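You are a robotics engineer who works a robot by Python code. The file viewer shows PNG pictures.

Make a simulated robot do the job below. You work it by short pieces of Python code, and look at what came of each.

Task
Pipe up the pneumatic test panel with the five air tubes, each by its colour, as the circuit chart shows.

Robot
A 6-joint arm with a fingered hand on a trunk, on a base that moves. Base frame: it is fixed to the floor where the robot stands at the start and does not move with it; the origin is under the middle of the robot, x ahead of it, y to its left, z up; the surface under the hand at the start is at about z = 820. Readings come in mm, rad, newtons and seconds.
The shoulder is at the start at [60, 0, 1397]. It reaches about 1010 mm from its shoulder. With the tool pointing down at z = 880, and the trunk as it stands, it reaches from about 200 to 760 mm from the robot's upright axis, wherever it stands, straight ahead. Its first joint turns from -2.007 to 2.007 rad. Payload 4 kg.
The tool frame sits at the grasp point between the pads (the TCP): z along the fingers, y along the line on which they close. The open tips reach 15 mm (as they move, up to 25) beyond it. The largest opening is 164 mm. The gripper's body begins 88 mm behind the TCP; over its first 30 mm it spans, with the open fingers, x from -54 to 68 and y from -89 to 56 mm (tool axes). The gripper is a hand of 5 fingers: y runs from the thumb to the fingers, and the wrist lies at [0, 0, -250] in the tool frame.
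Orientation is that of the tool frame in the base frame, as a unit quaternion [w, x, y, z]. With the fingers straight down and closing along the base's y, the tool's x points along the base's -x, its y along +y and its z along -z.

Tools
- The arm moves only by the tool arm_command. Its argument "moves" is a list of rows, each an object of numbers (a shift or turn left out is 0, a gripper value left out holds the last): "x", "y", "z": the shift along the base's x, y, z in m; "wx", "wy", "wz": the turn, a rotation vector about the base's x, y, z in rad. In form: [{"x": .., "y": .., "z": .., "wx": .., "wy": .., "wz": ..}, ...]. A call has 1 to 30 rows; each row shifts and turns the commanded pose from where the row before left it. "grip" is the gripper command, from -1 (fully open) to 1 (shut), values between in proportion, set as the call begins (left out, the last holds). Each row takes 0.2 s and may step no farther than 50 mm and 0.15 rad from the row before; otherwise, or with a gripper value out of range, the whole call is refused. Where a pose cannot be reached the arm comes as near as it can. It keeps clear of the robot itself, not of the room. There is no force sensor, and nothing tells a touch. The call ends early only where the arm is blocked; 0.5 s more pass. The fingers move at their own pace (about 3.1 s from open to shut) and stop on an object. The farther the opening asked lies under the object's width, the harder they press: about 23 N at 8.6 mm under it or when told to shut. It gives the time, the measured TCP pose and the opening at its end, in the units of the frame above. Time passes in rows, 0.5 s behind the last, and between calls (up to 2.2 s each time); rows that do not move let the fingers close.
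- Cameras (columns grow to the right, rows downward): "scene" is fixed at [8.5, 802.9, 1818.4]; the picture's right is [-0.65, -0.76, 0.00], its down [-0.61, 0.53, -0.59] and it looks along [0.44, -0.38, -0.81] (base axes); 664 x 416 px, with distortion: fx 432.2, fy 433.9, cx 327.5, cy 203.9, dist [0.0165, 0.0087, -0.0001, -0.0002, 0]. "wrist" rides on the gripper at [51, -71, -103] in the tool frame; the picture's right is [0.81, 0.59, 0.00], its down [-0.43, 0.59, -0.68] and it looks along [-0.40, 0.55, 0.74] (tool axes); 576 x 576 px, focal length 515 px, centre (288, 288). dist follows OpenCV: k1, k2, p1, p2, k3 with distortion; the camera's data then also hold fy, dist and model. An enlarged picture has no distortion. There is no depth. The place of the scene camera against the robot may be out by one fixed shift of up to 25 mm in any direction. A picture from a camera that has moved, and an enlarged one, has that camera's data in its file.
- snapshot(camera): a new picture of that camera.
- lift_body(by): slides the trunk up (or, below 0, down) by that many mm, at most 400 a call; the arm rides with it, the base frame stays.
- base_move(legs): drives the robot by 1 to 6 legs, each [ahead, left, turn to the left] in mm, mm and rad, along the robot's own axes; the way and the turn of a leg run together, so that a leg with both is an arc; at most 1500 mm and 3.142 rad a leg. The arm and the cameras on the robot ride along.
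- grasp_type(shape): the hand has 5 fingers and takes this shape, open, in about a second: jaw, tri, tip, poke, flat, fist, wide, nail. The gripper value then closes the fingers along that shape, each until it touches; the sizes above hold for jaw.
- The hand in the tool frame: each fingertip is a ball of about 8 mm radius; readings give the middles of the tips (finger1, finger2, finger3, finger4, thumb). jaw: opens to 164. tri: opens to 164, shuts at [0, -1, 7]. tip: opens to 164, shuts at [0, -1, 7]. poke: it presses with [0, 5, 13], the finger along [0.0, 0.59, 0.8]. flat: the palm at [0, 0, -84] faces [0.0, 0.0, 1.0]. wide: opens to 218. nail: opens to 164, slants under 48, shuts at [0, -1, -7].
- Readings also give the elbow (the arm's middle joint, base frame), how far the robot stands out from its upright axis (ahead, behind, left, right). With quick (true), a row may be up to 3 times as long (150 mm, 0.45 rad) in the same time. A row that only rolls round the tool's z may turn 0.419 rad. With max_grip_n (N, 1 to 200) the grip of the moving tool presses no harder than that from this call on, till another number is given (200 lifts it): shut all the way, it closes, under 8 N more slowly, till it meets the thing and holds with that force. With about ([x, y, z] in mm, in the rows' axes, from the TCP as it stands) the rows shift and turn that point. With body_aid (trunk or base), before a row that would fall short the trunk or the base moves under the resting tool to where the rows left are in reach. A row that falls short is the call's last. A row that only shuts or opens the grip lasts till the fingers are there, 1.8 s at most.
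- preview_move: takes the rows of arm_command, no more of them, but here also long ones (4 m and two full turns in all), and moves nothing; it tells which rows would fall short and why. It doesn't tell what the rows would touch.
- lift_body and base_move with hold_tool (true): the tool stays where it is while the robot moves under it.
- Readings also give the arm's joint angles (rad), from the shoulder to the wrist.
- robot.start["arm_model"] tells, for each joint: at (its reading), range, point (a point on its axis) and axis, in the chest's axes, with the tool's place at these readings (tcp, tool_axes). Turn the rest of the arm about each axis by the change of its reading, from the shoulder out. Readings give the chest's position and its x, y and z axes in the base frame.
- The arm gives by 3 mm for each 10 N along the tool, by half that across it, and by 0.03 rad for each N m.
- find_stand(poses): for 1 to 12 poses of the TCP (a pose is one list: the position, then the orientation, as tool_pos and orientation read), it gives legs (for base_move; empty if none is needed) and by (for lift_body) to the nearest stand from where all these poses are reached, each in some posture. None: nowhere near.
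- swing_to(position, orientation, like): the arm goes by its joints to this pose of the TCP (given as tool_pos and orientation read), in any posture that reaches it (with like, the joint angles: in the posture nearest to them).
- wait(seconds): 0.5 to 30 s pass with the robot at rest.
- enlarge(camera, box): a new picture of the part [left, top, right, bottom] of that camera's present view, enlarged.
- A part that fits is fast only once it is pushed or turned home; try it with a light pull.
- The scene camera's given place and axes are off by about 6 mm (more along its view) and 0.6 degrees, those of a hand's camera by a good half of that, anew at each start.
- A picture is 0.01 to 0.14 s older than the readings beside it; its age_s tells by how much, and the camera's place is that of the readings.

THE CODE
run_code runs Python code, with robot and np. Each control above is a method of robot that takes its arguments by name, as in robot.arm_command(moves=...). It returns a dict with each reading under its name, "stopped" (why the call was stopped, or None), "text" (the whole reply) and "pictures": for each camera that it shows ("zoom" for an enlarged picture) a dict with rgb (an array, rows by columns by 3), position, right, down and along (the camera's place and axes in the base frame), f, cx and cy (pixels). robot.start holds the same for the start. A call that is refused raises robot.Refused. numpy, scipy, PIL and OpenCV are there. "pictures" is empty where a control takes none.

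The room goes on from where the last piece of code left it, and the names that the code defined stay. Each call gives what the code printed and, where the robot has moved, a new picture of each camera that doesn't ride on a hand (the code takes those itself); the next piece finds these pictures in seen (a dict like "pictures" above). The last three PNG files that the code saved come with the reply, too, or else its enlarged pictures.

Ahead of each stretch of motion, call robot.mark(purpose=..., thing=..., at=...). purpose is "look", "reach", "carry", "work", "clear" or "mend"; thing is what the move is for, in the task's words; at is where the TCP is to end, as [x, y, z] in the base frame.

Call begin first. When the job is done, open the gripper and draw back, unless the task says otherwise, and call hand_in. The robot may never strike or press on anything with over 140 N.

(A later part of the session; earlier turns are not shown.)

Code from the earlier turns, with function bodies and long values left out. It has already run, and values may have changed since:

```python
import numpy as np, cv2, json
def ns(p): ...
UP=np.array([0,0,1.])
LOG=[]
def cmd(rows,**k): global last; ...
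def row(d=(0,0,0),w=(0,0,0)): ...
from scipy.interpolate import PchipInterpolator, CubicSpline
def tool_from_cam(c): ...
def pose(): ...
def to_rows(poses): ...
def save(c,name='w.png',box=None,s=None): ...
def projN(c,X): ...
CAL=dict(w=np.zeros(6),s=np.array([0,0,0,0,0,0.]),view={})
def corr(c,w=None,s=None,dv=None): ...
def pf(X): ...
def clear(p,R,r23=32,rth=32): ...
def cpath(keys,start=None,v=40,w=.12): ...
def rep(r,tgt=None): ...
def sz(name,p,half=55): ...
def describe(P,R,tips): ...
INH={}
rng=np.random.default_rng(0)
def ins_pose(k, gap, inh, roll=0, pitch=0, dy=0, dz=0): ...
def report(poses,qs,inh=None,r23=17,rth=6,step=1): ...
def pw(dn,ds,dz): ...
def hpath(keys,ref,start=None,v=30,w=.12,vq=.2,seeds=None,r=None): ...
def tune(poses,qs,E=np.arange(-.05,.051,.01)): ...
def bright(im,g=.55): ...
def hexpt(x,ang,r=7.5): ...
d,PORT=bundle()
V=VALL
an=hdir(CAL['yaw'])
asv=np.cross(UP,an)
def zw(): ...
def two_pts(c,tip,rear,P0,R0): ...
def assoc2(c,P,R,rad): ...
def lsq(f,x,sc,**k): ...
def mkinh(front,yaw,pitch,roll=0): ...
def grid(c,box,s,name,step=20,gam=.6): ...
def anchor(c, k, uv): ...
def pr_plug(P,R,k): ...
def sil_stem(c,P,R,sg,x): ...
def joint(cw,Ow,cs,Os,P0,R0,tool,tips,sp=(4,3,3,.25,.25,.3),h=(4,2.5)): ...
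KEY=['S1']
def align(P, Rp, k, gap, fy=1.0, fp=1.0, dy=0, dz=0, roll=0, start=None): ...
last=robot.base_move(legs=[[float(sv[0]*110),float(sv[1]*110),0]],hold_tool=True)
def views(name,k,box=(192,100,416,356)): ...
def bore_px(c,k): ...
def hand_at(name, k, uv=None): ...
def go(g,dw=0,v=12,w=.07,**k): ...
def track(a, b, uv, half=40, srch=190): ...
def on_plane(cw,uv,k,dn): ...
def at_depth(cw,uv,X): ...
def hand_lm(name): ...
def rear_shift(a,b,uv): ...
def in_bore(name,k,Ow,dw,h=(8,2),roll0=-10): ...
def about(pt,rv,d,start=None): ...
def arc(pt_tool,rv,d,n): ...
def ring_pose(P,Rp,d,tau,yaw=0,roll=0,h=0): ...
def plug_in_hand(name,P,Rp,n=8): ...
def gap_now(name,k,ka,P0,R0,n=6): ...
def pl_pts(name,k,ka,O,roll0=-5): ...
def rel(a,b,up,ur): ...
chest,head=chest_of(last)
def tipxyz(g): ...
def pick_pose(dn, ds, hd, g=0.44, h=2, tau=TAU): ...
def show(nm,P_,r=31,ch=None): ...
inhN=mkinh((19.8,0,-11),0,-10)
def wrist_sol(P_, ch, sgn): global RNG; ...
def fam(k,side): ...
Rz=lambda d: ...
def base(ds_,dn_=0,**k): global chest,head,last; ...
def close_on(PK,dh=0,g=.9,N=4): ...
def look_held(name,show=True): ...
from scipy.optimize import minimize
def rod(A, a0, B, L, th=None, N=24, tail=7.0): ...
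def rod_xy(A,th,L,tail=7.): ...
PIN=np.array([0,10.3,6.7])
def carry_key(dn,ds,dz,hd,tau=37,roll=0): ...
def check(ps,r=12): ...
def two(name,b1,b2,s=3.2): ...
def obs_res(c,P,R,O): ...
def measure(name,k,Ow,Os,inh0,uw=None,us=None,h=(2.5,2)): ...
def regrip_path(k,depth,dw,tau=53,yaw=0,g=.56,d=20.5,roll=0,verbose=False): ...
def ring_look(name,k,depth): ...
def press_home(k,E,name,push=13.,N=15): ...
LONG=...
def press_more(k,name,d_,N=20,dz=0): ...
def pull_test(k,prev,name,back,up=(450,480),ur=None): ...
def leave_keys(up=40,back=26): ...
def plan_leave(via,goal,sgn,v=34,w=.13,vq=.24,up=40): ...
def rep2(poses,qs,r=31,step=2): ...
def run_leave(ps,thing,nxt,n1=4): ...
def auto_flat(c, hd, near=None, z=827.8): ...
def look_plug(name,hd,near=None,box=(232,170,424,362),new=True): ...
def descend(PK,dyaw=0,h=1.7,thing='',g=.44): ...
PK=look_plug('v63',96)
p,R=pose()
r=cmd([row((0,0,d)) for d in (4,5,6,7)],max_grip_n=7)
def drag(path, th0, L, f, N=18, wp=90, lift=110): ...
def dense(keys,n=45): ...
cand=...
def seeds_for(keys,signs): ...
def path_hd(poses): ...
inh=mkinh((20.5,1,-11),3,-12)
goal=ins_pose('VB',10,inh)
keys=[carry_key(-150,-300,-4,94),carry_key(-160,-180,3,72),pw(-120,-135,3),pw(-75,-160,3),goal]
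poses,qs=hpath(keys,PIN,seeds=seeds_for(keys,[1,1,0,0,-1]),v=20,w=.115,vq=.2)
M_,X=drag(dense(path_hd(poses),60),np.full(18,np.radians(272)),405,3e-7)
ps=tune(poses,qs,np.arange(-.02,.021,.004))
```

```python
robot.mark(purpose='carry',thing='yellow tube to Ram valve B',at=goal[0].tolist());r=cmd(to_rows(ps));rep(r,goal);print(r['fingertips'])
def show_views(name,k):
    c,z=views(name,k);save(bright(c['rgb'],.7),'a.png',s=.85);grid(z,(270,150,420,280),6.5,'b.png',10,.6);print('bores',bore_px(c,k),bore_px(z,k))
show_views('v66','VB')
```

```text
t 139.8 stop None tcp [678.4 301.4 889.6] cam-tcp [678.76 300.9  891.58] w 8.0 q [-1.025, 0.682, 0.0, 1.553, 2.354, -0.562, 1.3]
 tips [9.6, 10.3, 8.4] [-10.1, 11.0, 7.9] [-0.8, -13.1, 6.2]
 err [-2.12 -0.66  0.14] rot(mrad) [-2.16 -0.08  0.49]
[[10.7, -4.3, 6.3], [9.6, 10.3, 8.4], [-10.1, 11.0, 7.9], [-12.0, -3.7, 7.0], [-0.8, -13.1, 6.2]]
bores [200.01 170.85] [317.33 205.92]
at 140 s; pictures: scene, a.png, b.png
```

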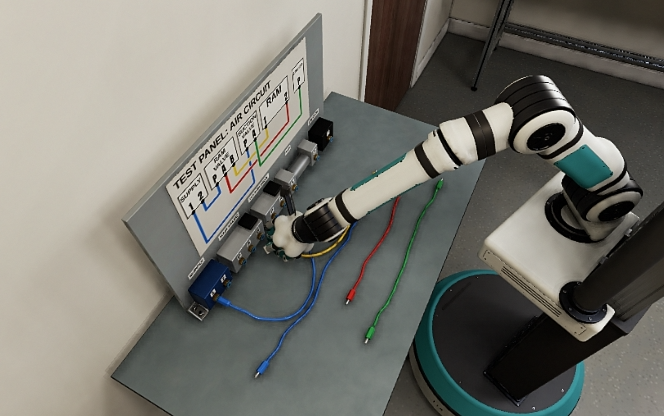

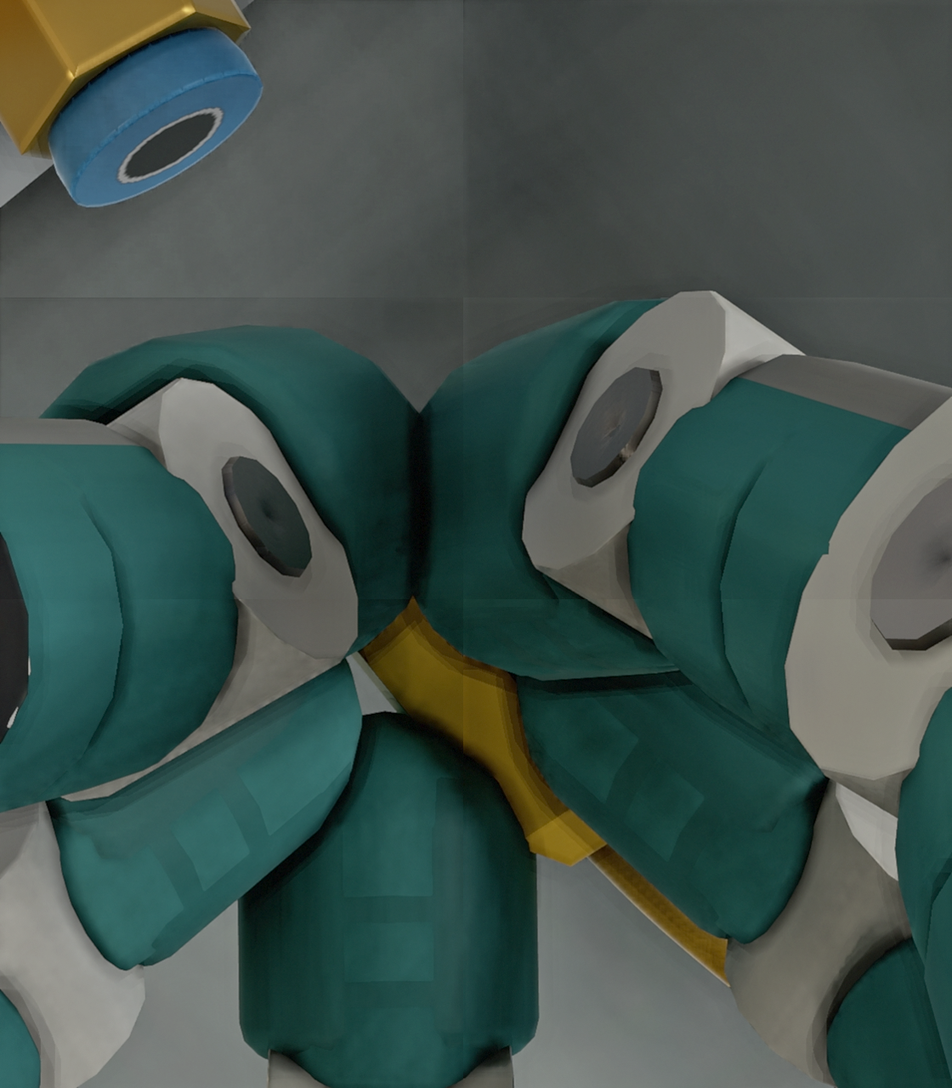

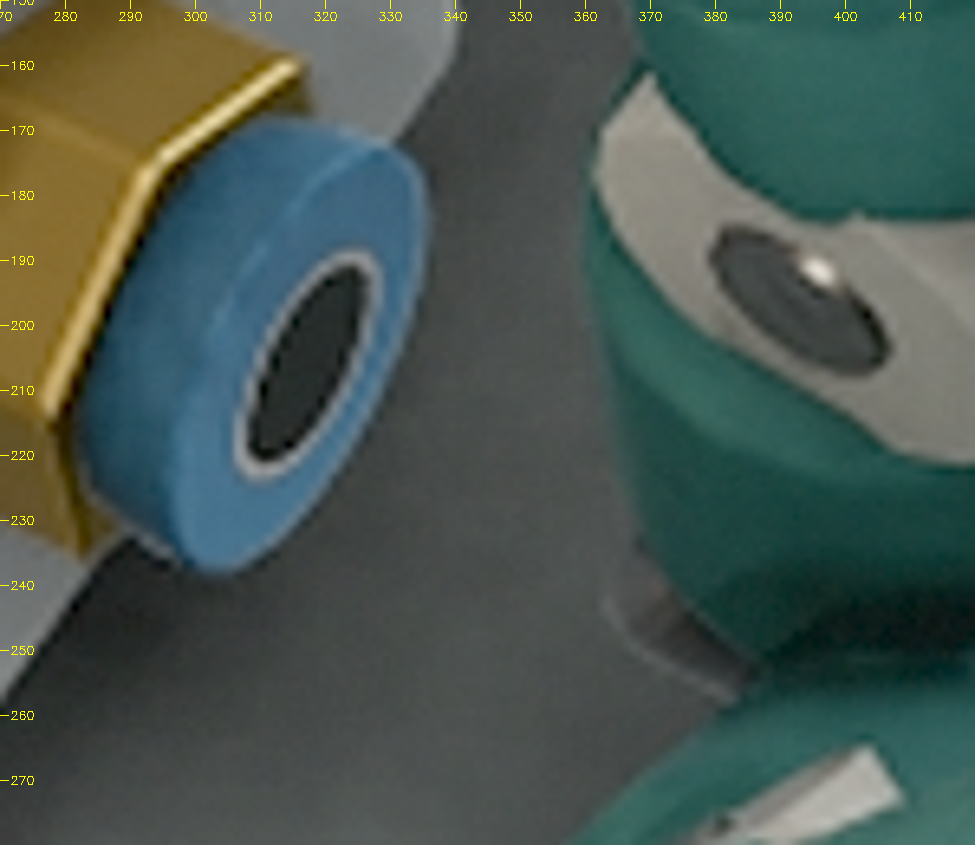

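```python
two('v66',(400,720,520,860),(590,920,800,1100),4)
```

```text
at 140 s; pictures: a.png
```

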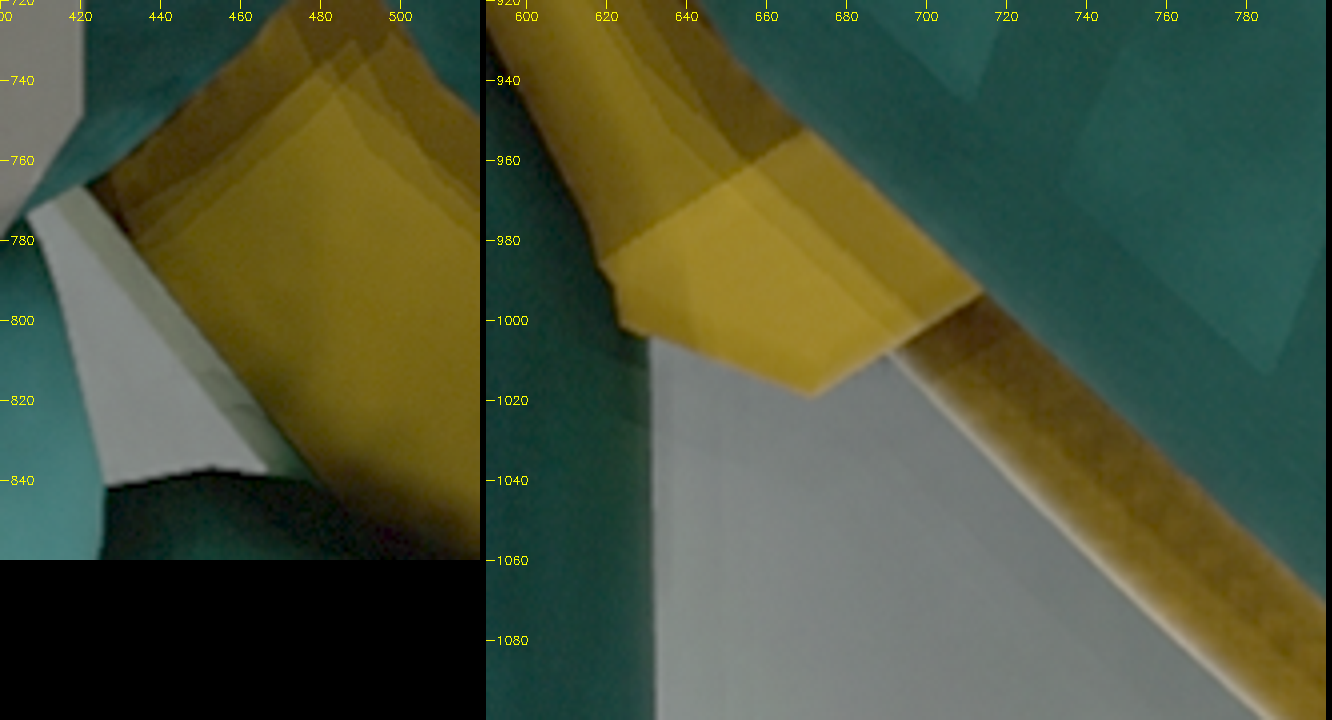

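```python
Ow=[('l',(hexpt(0,0),hexpt(-24,0)),[(413,771),(467,838)],1.),('l',(hexpt(0,60),hexpt(-24,60)),[(421,766),(478,838)],1.5),('p',hexpt(-28,60,5),(671,1019.5),1.5),('l',(hexpt(-28,60,5),hexpt(-28,120,5)),[(714,992.5)],1.2),('l',(hexpt(-24,60),hexpt(-24,120)),[(619,985),(671,952)],2),('l',(hexpt(-24,60),hexpt(-28,60,5)),[(631,1004)],3)]
Os=[('s',-1,[(368,250),(382,257)],.6),('e',(365,238),1.2)]
M=measure('v66','VB',Ow,Os,mkinh((18.5,3,-10),9,-25,-3),h=(7,2.5))
```

```text
bore px [200.  170.9] offset [-0.7  0.9  0.1]
res [-0.1  0.1 -0.2  0.4 -0.1  0.1 -0.1 -0.1  0.  -0.1 -0.1  0.2 -0.6 -0.   0.1 -0.3 -0.2  0.  -0.1 -0.5 -0.6 -0.1]
sd [0.2  0.25 0.65 0.01 0.02 0.01 0.68] dlos -0.54
tip rel port (in,left,up) [-14.5   2.5   3.6] yaw(left+),pitch(down+),roll [  3.2 -12.5  -4.2]
front(level frame) [ 19.22   2.6  -11.35] tip [31.44  3.96 -5.76] yaw,pitch(down+),roll [  6.33 -24.48  -4.82]
   finger 1 in plug frame [-20.2  -10.47   6.24]
   finger 2 in plug frame [-19.06   9.19   7.19]
   finger 4 in plug frame [ 1.53 -2.64 17.49]
at 140 s; pictures: a.png
```

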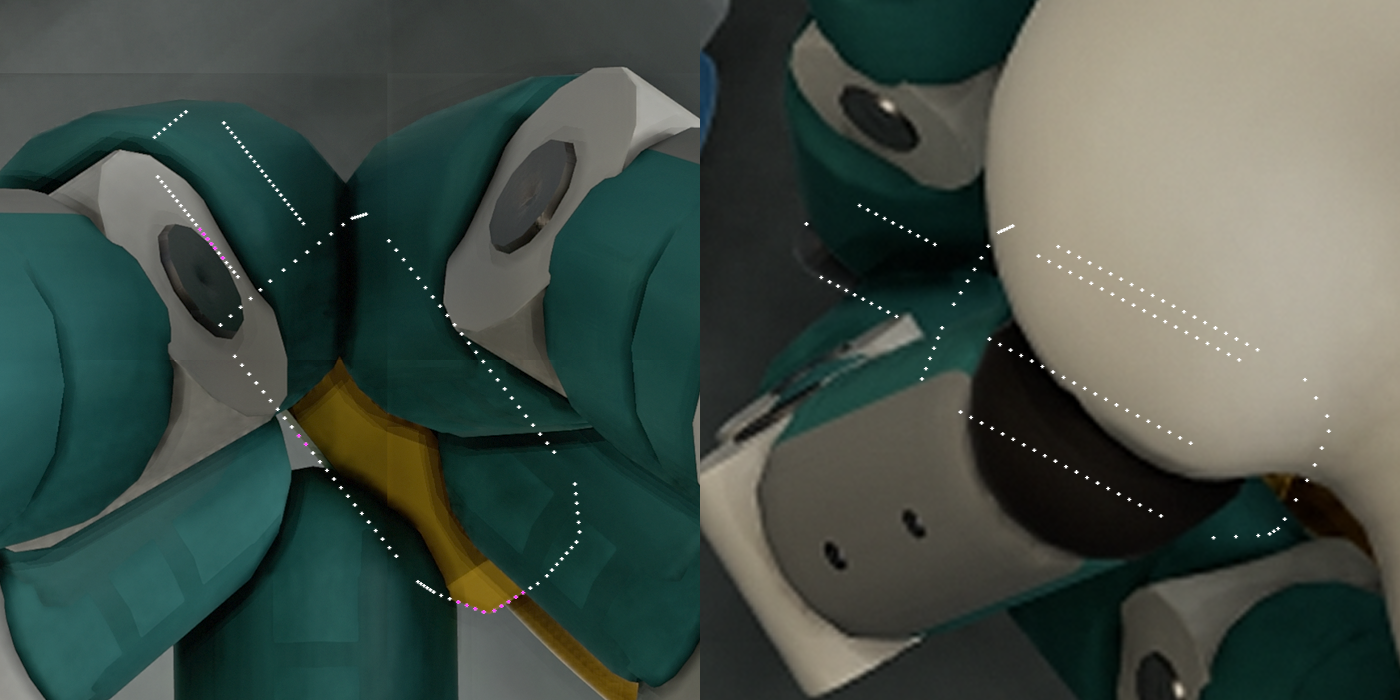

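```python
def line_up(M,k,name,gap=3.5,fy=1,fp=1,roll=0,thing=''):
    P,Rp,p,R,dw=M;g=align(P,Rp,k,gap,fy,fp,start=(p,R),roll=np.radians(roll));ps=cpath([(g[0]-dw,g[1])],v=7,w=.05)
    if not check(ps): return
    robot.mark(purpose='carry',thing=thing+' to '+LONG[k],at=g[0].tolist());r=cmd(to_rows(ps));rep(r);print(r['fingertips']);show_views(name,k)
line_up(M,'VB','v67',3.5,1,.8,roll=-4,thing='yellow tube');rear_shift('v66','v67',(671,1012))
```

```text
7 rows; j5 [np.float64(2.36), np.float64(2.58), np.float64(2.76)] j6 [np.float64(-0.56), np.float64(-0.62), np.float64(-0.7)] end [-0.96  0.75  1.37  2.76 -0.7   0.94] err 0.0001 min clear (np.float64(10.5), 'th', 'VB')
every row is in reach

t 141.5 stop None tcp [691.88 300.61 889.2 ] cam-tcp [692.94 299.03 891.31] w 8.0 q [-0.965, 0.747, 0.0, 1.381, 2.754, -0.689, 0.956]
 tips [10.0, 9.8, 7.5] [-10.6, 9.7, 7.3] [-0.8, -13.1, 6.2]
[[10.7, -4.3, 6.3], [10.0, 9.8, 7.5], [-10.6, 9.7, 7.3], [-12.0, -3.7, 7.0], [-0.8, -13.1, 6.2]]
bores None None
rear moved px [0. 1.] 0.96 mm [0.  0.1]
at 142 s; pictures: scene, a.png, b.png
```

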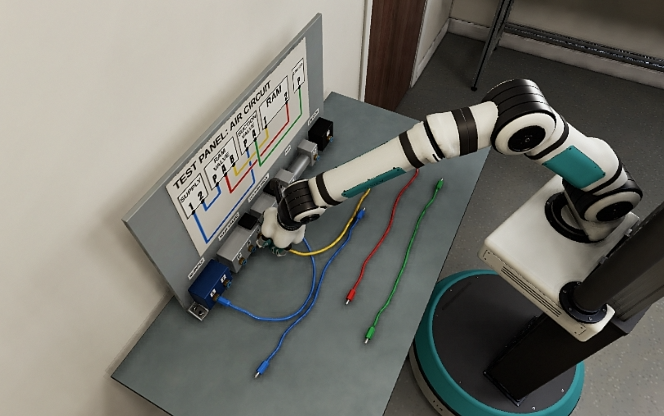

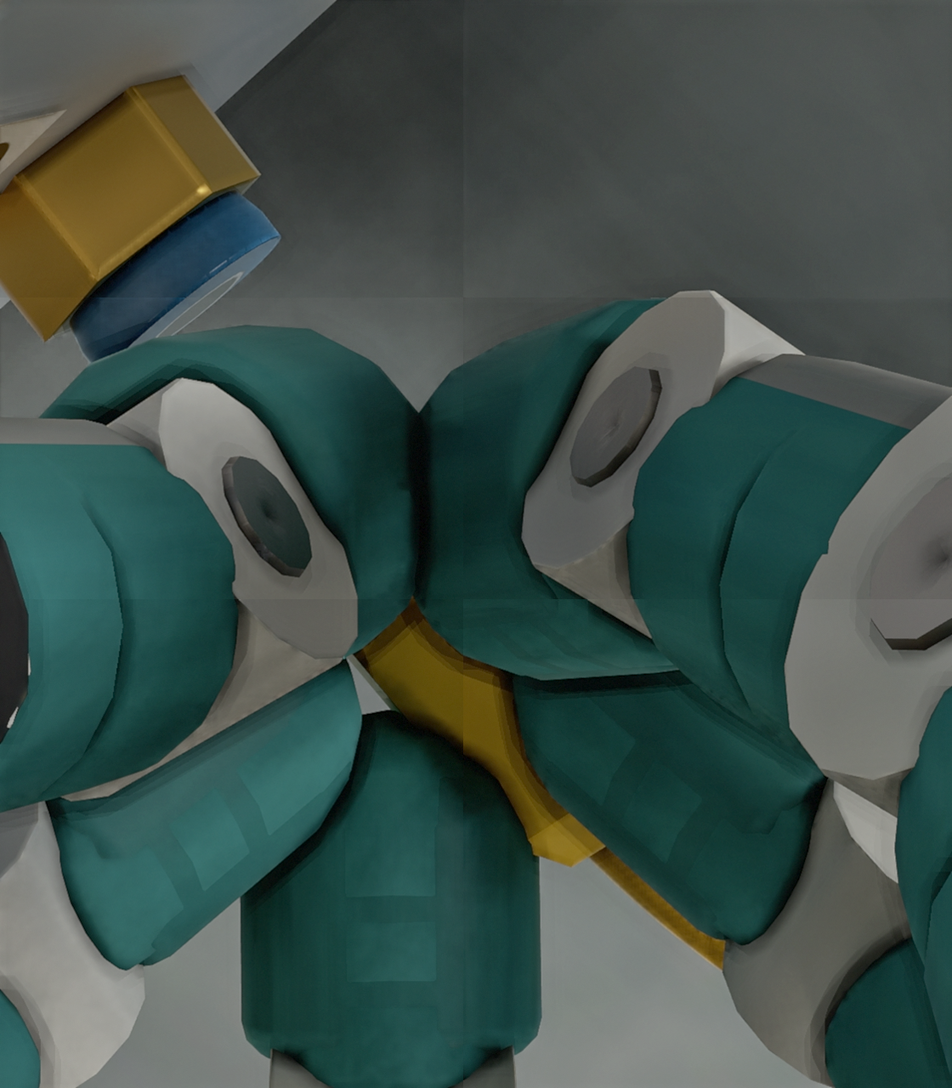

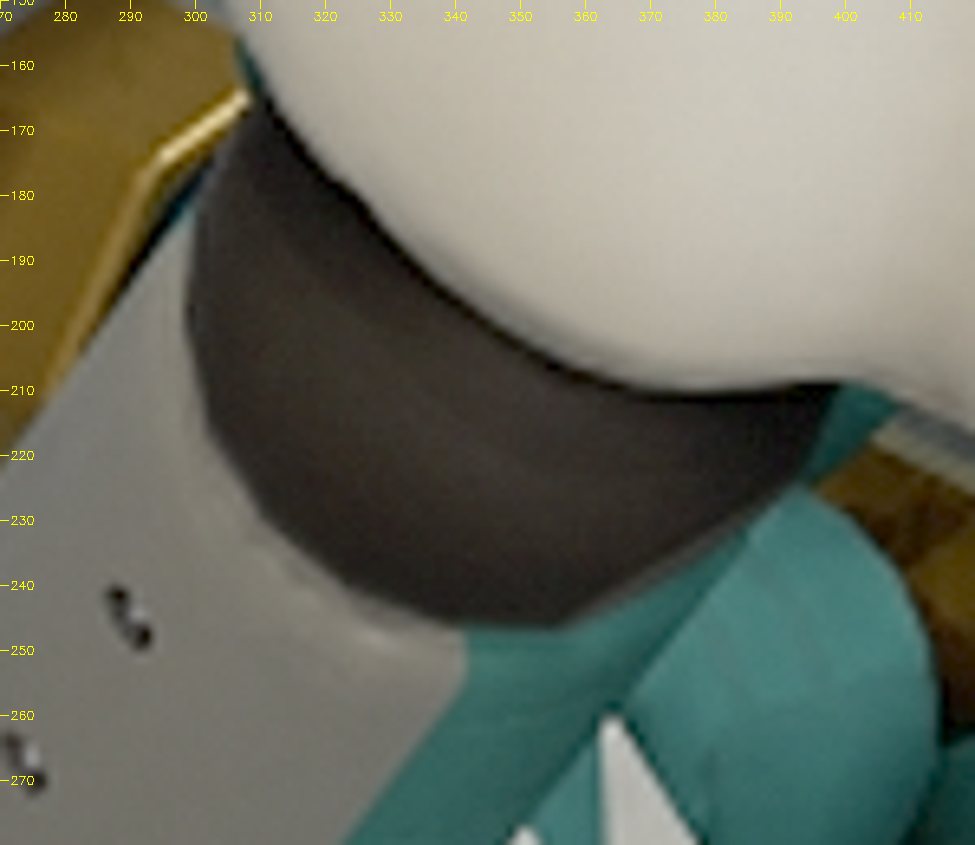

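```python
two('v67',(150,280,350,440),(400,720,520,860),4)
print([ns(np.array([x['x'],x['y'],x['z']])*1000) for x in [dict(x=sum(q['x'] for q in LOG[-1][0]),y=sum(q['y'] for q in LOG[-1][0]),z=sum(q['z'] for q in LOG[-1][0]))]],ns(tool_from_cam(V['v67'])[0])-ns(tool_from_cam(V['v66'])[0]))
def ring_fit(c,k,pts,rr=3.85):
    # bore centre from points on the bright ring round it
    cc=corr(c);th=np.linspace(0,2*np.pi,400);base_=projN(cc,PORT[k]+rr*(np.outer(np.cos(th),asv)+np.outer(np.sin(th),UP)));c0=projN(cc,PORT[k][None])[0];pts=np.array(pts,float)
    f=lambda d:np.array([np.linalg.norm(base_+d-u,axis=1).min() for u in pts]);o=min((lsq(f,np.array(s_,float),[2,2]) for s_ in rng.normal(size=(12,2))*15),key=lambda o:o.cost);print('ring res',o.fun.round(1));return c0+o.x
```

```text
[array([13.51, -2.18,  1.34])] [14.18 -1.88 -0.27]
at 142 s; pictures: a.png
```

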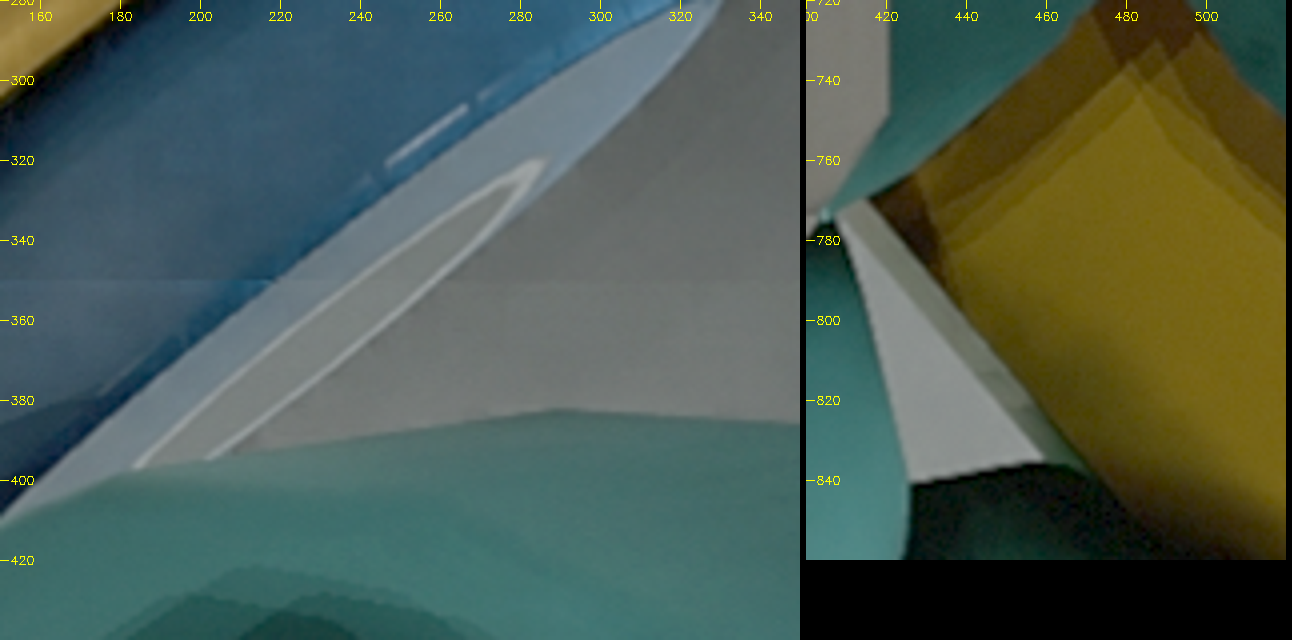

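```python
Ow=[('l',(hexpt(0,0),hexpt(-24,0)),[(408,774),(461,836)],1.),('l',(hexpt(0,60),hexpt(-24,60)),[(416,769),(471,837)],1.5),('p',hexpt(-28,60,5),(671,1020.5),1.5),('l',(hexpt(-28,60,5),hexpt(-28,120,5)),[(713,993)],1.5)]
def refit(name,k,Ow,inh0,uw,dz=0,sp=(.7,.4,.4,.08,.03,.03)):
    KEY[0]=k;p,R,dw,cw=hand_at(name,k,uw);los=PORT[k]-cw['position'];los/=np.linalg.norm(los);sh=los*dz/los[2];cw['position']=cw['position']+sh;p=p+sh
    P,Rp,dl=joint(cw,Ow,None,None,p+R@inh0[0],R@inh0[1],(p,R),V[name]['tips'],sp=sp,h=(5,50));P=P-dl*0;INH[name]=(R.T@(P-p-dl),R.T@Rp);P=p+R@INH[name][0];pr_plug(P,Rp,k);return P,Rp,p,R,dw+sh
M=refit('v67','VB',Ow,INH['v66'],np.array([227.5,364]),dz=1.2)
```

```text
bore px [227.5 364. ] offset [-1.5  0.9  0.2]
res [ 0.5 -0.5 -0.4  0.5  0.  -0.1 -0.1  0.2  0.3  0.2 -0.  -0.2  0.5  0.3 -0.7  0. ]
sd [0.27 0.17 0.36 0.01 0.03 0.01 0.86] dlos 0.27
tip rel port (in,left,up) [-3.5  0.3 -0.3] yaw(left+),pitch(down+),roll [ 0.7 -2.6 -0.6]
at 142 s; pictures: none, as the robot has not moved
```

```python
import inspect,time
show_views('v68','VB');print(last['fingertips'],last['joint angles']);print(pf(pose()[0]));pr_plug(M[0],M[1],'VB')
```

```text
bores [400.1  415.83] None
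[[10.7, -4.3, 6.3], [10.0, 9.8, 7.5], [-10.6, 9.7, 7.3], [-12.0, -3.7, 7.0], [-0.8, -13.1, 6.2]] [-0.965, 0.747, 0.0, 1.381, 2.754, -0.689, 0.956]
[[ -29.2  -187.28   14.89]]
tip rel port (in,left,up) [-3.5  0.3 -0.3] yaw(left+),pitch(down+),roll [ 0.7 -2.6 -0.6]
at 142 s; pictures: a.png, b.png
```

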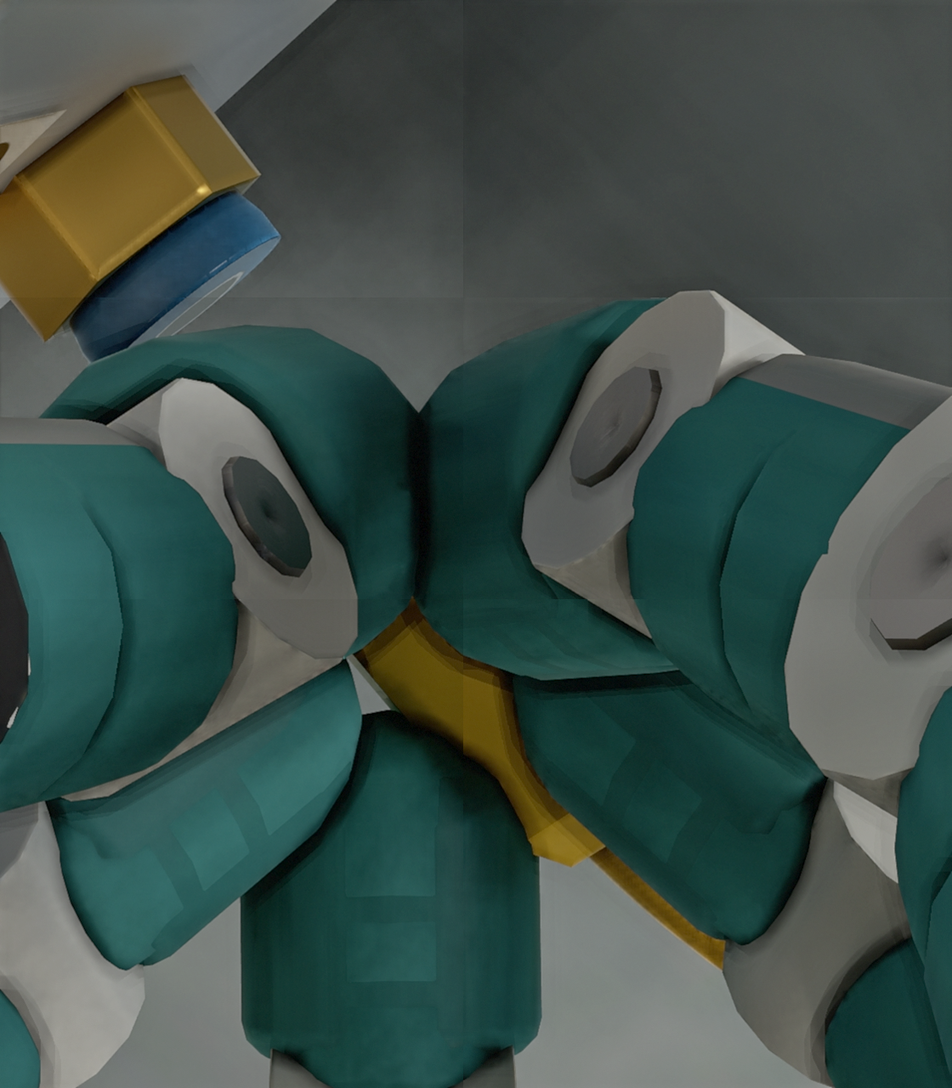

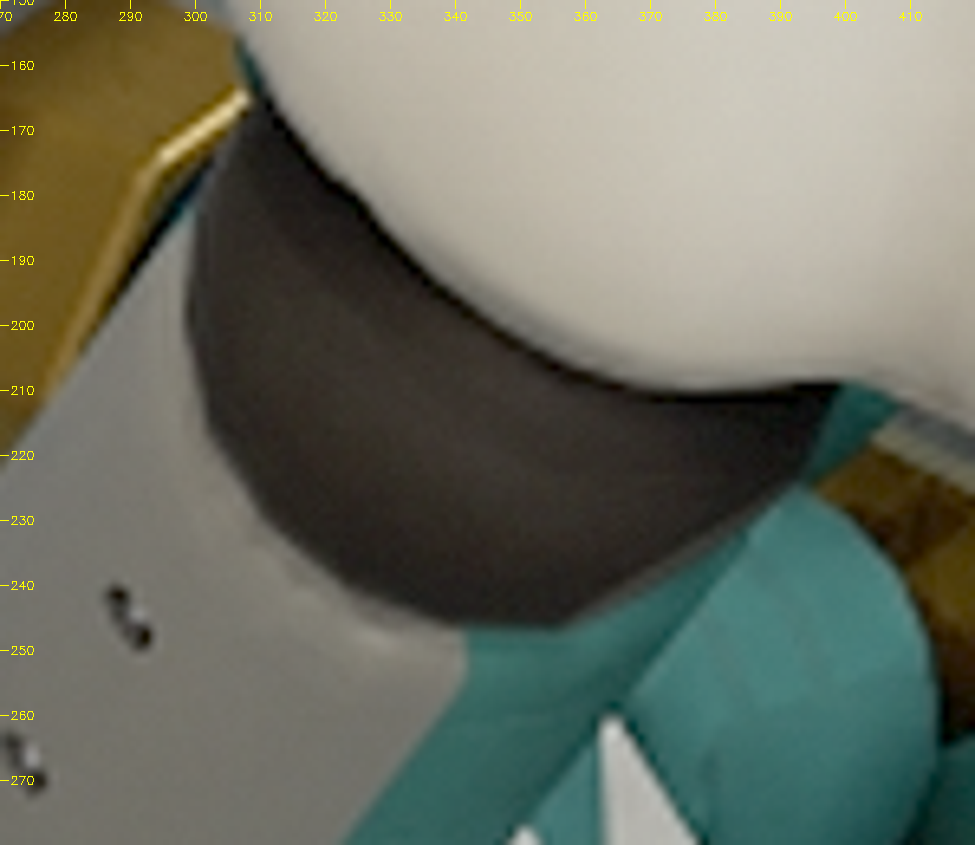

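```python
p,R=pose();robot.mark(purpose='work',thing='push the yellow tube into '+LONG['VB'],at=(p+an*10).tolist())
r=cmd([row(an*2+UP*.6-asv*.3)]+[row(an*2)]*4);rep(r);print(r['fingertips'],pf(pose()[0])-pf(p))
c,z=views('v69','VB');print(track('v68','v69',(240,224),40,190));rear_shift('v68','v69',(671,1012));save(bright(c['rgb'],.7),'a.png',s=.85)
```

```text
t 143.1 stop None tcp [702.98 301.42 890.3 ] cam-tcp [703.56 300.15 892.16] w 8.0 q [-0.955, 0.771, 0.0, 1.333, 2.77, -0.709, 0.929]
 tips [10.0, 9.8, 7.5] [-9.7, 11.1, 7.5] [-0.8, -13.1, 6.2]
[[10.7, -4.3, 6.3], [10.0, 9.8, 7.5], [-9.7, 11.1, 7.5], [-12.0, -3.7, 7.0], [-0.8, -13.1, 6.2]] [[10.61  1.25  0.85]]
(array([383, 365]), 0.71)
rear moved px [3. 2.] 0.99 mm [0.2 0.1]
at 143 s; pictures: scene, a.png
```

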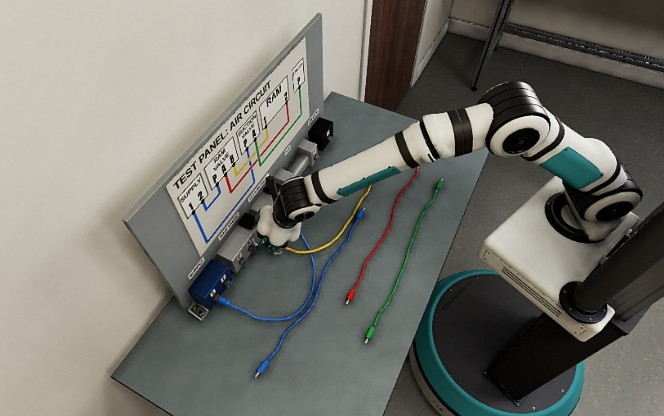

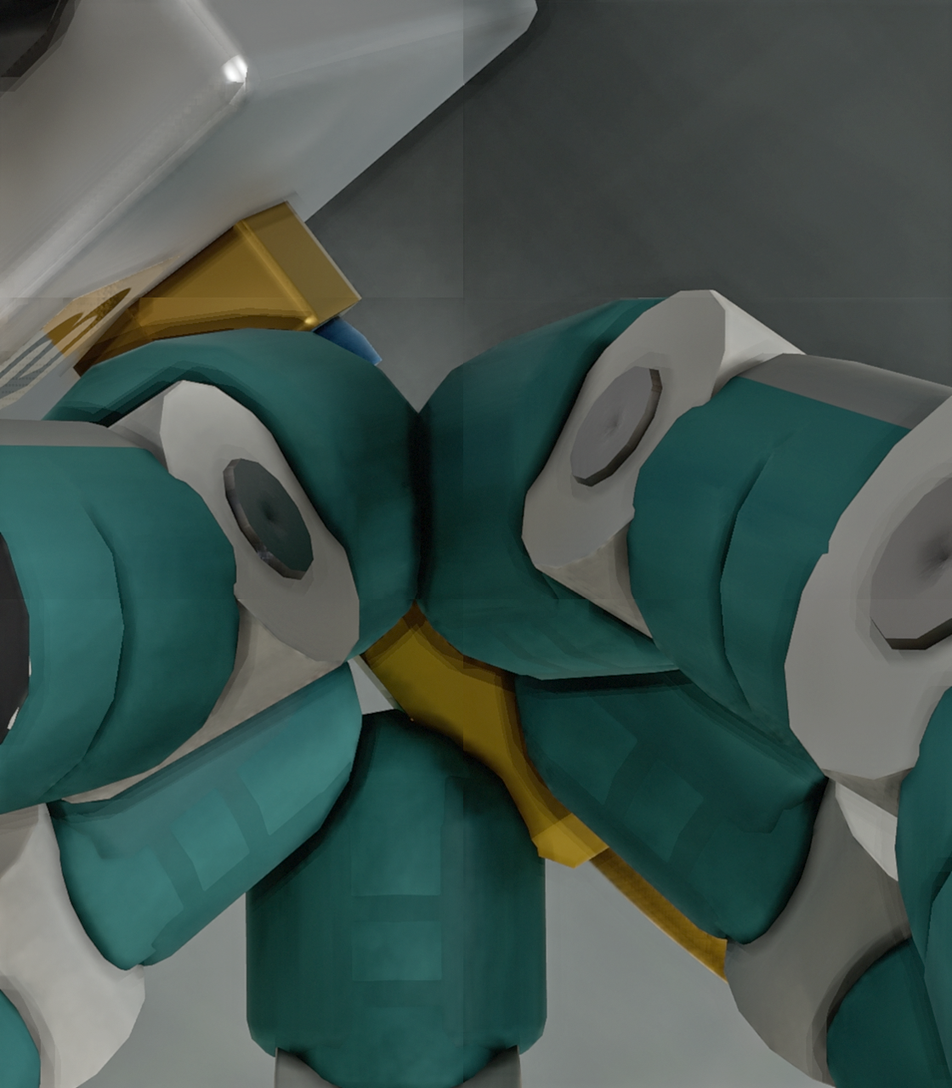

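```python
ps,goal,ok=regrip_path('VB',7,M[4],tau=53,yaw=0,g=.56,verbose=True);print(M[4]);z=sz('v69b',PORT['VB']-an*25,45);save(bright(z['rgb'],.7),'a.png',s=1.6)
```

```text
[ 2.78 -0.72  0.92] 0.0 (np.float64(3.0), 'th', 'VB') [-21. -12.   6.]
[ 2.75 -0.7   0.94] 0.0 (np.float64(3.7), 'th', 'box1') [-23. -11.  11.]
[ 2.64 -0.64  1.03] 0.0 (np.float64(2.0), 'th', 'box1') [-27. -12.  14.]
[ 2.58 -0.61  1.09] 0.0 (np.float64(0.8), 'th', 'box1') [-31. -14.  12.]
[ 2.44 -0.56  1.21] 0.0 (np.float64(4.6), 'th', 'box1') [-33. -15.  11.]
[ 2.2  -0.5   1.44] 0.0 (np.float64(9.3), 'th', 'box1') [-35. -15.   7.]
[ 1.91 -0.48  1.72] 0.0 (np.float64(13.3), 'th', 'box1') [-36. -15.   1.]
[ 1.64 -0.49  1.98] 0.0 (np.float64(12.1), 'th', 'VB') [-35. -15.  -7.]
[ 1.5  -0.52  2.12] 0.0 (np.float64(8.1), 'th', 'VB') [-34. -15. -13.]
[ 1.43 -0.53  2.18] 0.0 (np.float64(6.4), 'th', 'VB') [-33. -15. -17.]
10 rows (np.float64(0.8), 'th', 'box1') [ 1.43 -0.53  2.18] every row is in reach

[-1.59 -0.24  1.43]
at 143 s; pictures: scene, a.png
```

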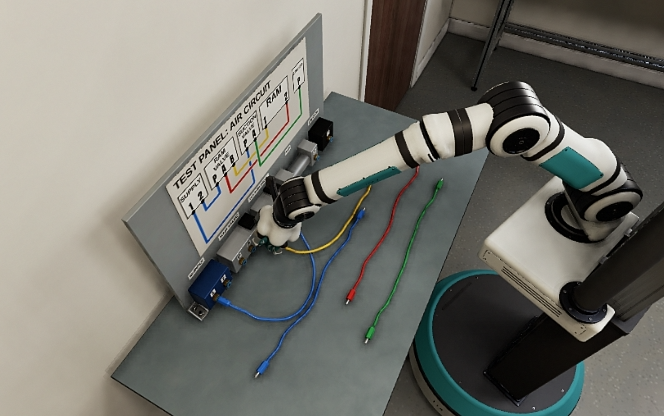

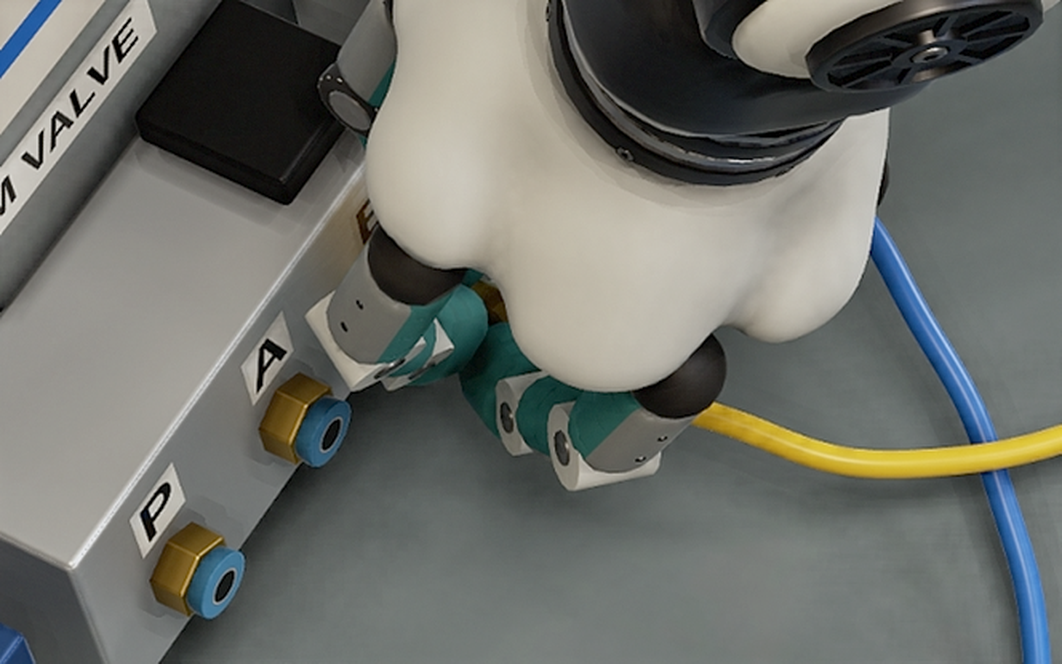

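```python
ps2=[(P_[0]-an*o,P_[1]) for P_,o in zip(ps,[0,0,1,2.5,1.5,0,0,0,0,0])]
print([round(float(clear(P_[0]+M[4],P_[1],min(26,12+5*i),min(26,12+5*i))[0]),1) for i,P_ in enumerate(ps2)])
robot.mark(purpose='reach',thing='grip the yellow plug in '+LONG['VB']+' for pressing',at=goal[0].tolist())
r=cmd(to_rows(ps2),grip=.56);rep(r)
E=ring_look('v70','VB',7)
```

```text
[3.0, 3.7, 3.0, 3.3, 6.1, 9.3, 13.3, 12.1, 8.1, 6.4]
t 145.4 stop None tcp [690.39 302.82 878.3 ] cam-tcp [691.42 301.67 878.51] w 35.7 q [-1.059, 0.707, 0.0, 1.723, 1.401, -0.536, 2.217]
 tips [8.6, 25.6, 5.8] [-12.2, 19.3, 5.4] [-0.1, -25.9, 7.7]
score 11 centre off [ 2.5  1.4 -9. ] tip rel port (in,left,up) [ 5.4  0.1 12. ] yaw(left+),pitch(down+),roll [  4.5 -21.9  -2. ]
at 146 s; pictures: scene, a.png
```

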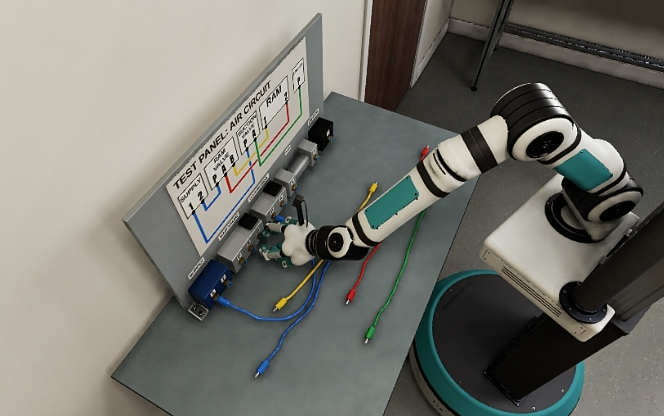

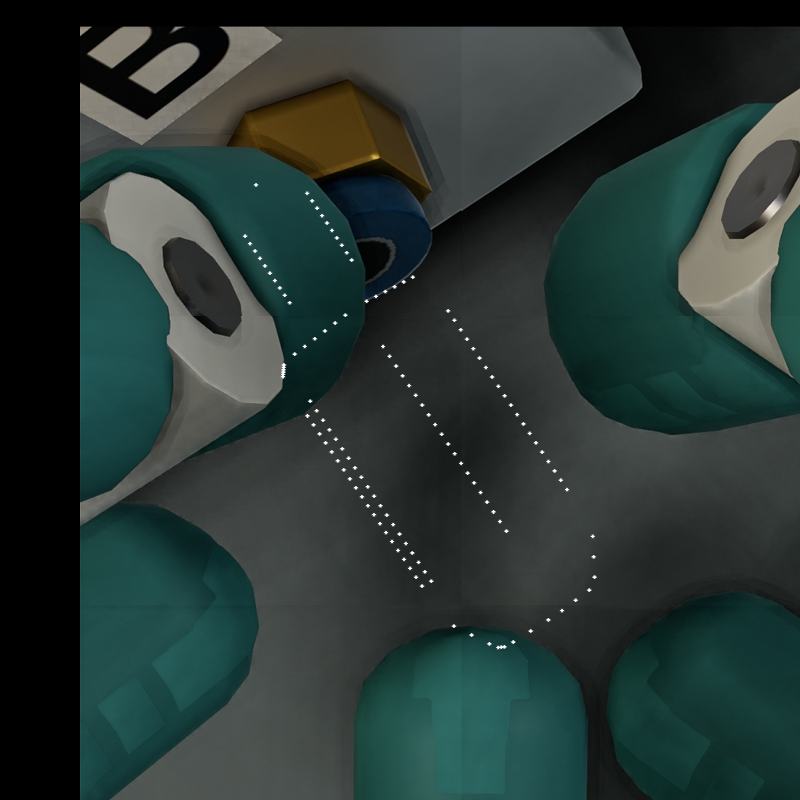

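```python
print(list(V.keys()))
for n in INH: 
    print(n,end=' ');describe(*INH[n],V[n]['tips']) if n in V else print()
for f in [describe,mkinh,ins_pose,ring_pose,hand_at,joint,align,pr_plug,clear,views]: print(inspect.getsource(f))
```

```text
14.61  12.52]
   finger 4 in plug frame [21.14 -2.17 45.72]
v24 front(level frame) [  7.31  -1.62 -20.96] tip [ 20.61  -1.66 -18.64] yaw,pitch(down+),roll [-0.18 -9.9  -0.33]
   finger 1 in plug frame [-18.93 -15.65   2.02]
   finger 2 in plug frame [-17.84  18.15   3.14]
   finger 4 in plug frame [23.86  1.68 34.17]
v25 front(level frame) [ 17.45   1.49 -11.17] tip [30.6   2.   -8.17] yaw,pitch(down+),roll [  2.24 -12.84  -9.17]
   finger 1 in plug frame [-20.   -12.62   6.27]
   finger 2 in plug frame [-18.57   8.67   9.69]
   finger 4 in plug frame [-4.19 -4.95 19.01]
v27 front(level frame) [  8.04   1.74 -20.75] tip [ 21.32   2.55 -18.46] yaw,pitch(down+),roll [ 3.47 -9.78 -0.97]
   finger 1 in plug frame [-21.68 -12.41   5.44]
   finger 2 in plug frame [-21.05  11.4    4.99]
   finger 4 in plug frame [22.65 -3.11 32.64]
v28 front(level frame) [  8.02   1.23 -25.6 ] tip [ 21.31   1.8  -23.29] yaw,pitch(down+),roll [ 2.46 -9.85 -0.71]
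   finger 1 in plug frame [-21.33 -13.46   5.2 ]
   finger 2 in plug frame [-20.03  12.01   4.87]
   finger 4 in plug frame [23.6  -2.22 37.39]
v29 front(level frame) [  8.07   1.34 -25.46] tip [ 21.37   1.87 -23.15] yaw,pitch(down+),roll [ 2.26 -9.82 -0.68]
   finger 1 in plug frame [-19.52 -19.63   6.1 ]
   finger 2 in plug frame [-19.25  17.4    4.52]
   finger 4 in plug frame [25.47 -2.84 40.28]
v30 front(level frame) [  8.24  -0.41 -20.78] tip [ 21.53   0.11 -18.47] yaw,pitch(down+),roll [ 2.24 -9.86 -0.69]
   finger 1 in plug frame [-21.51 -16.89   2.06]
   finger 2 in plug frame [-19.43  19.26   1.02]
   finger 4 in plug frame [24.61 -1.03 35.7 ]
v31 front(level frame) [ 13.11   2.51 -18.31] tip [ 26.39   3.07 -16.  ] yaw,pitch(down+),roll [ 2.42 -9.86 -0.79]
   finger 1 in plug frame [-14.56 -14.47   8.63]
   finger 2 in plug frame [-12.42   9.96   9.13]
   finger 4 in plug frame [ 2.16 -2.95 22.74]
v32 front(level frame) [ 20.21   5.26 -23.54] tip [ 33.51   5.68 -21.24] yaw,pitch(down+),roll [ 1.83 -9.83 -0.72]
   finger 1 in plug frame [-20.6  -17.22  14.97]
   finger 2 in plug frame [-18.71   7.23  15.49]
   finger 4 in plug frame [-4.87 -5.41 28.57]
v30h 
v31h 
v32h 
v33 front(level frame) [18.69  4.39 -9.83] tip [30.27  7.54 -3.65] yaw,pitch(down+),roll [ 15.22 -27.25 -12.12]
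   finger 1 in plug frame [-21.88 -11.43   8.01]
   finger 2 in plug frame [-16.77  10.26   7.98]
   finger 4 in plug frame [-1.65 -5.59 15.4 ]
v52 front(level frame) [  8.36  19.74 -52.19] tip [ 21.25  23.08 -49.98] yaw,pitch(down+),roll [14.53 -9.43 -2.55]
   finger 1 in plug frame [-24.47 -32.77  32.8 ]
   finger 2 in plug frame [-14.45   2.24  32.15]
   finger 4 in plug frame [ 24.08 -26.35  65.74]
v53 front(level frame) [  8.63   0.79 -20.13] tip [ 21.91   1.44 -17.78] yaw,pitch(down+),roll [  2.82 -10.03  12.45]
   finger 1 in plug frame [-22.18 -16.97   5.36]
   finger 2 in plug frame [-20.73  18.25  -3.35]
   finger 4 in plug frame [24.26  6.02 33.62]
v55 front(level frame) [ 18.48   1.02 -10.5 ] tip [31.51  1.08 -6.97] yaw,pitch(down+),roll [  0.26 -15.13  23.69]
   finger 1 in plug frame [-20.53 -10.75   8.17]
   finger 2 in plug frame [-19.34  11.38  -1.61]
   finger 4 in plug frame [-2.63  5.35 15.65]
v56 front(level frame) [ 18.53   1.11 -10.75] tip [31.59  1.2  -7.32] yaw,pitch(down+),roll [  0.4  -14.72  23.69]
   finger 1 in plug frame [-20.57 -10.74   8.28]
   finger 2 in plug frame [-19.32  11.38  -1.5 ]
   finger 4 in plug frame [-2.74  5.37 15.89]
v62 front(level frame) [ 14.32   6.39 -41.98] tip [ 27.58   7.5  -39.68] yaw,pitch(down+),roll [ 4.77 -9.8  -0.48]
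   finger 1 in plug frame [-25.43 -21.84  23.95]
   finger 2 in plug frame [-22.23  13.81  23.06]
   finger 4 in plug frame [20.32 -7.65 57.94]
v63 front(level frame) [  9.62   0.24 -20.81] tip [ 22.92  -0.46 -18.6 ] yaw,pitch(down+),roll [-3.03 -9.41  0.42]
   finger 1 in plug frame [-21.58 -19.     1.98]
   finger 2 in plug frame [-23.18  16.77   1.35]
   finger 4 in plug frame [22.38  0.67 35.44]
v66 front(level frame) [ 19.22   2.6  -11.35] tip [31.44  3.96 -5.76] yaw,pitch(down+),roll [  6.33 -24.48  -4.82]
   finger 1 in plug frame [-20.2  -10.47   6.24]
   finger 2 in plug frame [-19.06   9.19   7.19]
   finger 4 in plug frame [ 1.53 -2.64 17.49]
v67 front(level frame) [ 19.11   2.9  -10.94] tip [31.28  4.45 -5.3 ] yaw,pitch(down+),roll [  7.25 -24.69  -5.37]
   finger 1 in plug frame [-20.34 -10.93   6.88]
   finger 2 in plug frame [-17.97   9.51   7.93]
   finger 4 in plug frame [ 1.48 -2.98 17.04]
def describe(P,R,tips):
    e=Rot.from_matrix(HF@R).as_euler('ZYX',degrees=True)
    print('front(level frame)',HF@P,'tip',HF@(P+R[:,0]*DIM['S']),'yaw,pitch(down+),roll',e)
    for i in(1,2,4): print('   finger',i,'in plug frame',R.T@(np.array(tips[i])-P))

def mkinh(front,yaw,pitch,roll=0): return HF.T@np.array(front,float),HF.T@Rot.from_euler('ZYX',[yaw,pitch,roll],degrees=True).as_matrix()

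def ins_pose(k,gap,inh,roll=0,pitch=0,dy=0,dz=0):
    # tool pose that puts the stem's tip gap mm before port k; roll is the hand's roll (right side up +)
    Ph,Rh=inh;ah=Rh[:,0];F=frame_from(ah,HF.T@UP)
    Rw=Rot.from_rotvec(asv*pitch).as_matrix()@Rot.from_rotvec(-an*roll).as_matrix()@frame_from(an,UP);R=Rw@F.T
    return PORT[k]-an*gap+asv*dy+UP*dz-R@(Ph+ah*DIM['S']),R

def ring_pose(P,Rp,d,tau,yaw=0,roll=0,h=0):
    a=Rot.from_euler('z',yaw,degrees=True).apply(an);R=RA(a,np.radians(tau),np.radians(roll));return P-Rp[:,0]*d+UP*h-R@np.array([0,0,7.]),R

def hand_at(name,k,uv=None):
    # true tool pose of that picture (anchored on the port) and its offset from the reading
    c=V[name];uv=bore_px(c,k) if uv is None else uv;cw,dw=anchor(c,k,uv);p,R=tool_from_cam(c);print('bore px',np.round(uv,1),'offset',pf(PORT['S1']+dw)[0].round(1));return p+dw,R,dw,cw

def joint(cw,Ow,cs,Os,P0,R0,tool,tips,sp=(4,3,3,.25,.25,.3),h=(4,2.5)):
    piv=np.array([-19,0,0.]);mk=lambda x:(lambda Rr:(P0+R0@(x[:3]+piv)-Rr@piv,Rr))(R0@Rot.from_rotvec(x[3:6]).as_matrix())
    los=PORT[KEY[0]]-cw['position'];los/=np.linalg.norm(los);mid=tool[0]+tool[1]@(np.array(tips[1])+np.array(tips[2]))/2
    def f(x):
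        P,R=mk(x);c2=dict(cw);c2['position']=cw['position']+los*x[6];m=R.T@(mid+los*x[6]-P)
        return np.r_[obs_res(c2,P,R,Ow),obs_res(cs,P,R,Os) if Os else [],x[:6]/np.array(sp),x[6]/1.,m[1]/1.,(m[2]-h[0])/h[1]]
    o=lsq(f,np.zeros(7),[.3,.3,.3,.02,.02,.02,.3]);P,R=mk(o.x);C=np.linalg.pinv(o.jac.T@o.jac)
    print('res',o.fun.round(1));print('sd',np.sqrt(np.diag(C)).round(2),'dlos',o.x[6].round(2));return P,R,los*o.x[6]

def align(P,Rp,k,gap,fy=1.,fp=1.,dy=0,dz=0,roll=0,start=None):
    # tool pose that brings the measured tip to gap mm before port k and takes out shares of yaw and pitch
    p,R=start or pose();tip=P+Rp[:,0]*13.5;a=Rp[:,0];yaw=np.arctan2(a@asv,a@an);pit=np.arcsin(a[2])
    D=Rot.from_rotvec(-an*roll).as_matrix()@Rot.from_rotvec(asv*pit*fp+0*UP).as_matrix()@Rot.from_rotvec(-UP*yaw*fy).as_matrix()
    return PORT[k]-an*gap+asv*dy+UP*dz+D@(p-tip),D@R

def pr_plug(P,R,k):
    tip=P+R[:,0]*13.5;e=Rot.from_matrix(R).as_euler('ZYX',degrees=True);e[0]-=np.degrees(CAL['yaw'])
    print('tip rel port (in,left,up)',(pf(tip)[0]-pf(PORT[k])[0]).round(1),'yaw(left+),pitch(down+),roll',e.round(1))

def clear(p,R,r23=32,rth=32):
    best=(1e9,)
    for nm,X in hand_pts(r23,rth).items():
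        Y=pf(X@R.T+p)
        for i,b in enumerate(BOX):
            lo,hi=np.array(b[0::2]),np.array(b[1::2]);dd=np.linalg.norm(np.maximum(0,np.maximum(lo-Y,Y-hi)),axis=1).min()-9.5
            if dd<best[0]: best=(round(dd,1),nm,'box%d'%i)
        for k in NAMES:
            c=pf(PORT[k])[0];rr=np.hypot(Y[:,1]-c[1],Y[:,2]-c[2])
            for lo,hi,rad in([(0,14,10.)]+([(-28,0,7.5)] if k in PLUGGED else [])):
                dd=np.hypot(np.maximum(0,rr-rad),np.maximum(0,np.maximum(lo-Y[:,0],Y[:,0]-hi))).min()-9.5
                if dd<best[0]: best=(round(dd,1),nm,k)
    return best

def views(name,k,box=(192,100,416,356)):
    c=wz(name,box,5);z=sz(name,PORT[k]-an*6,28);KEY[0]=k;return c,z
at 146 s; pictures: none, as the robot has not moved
```

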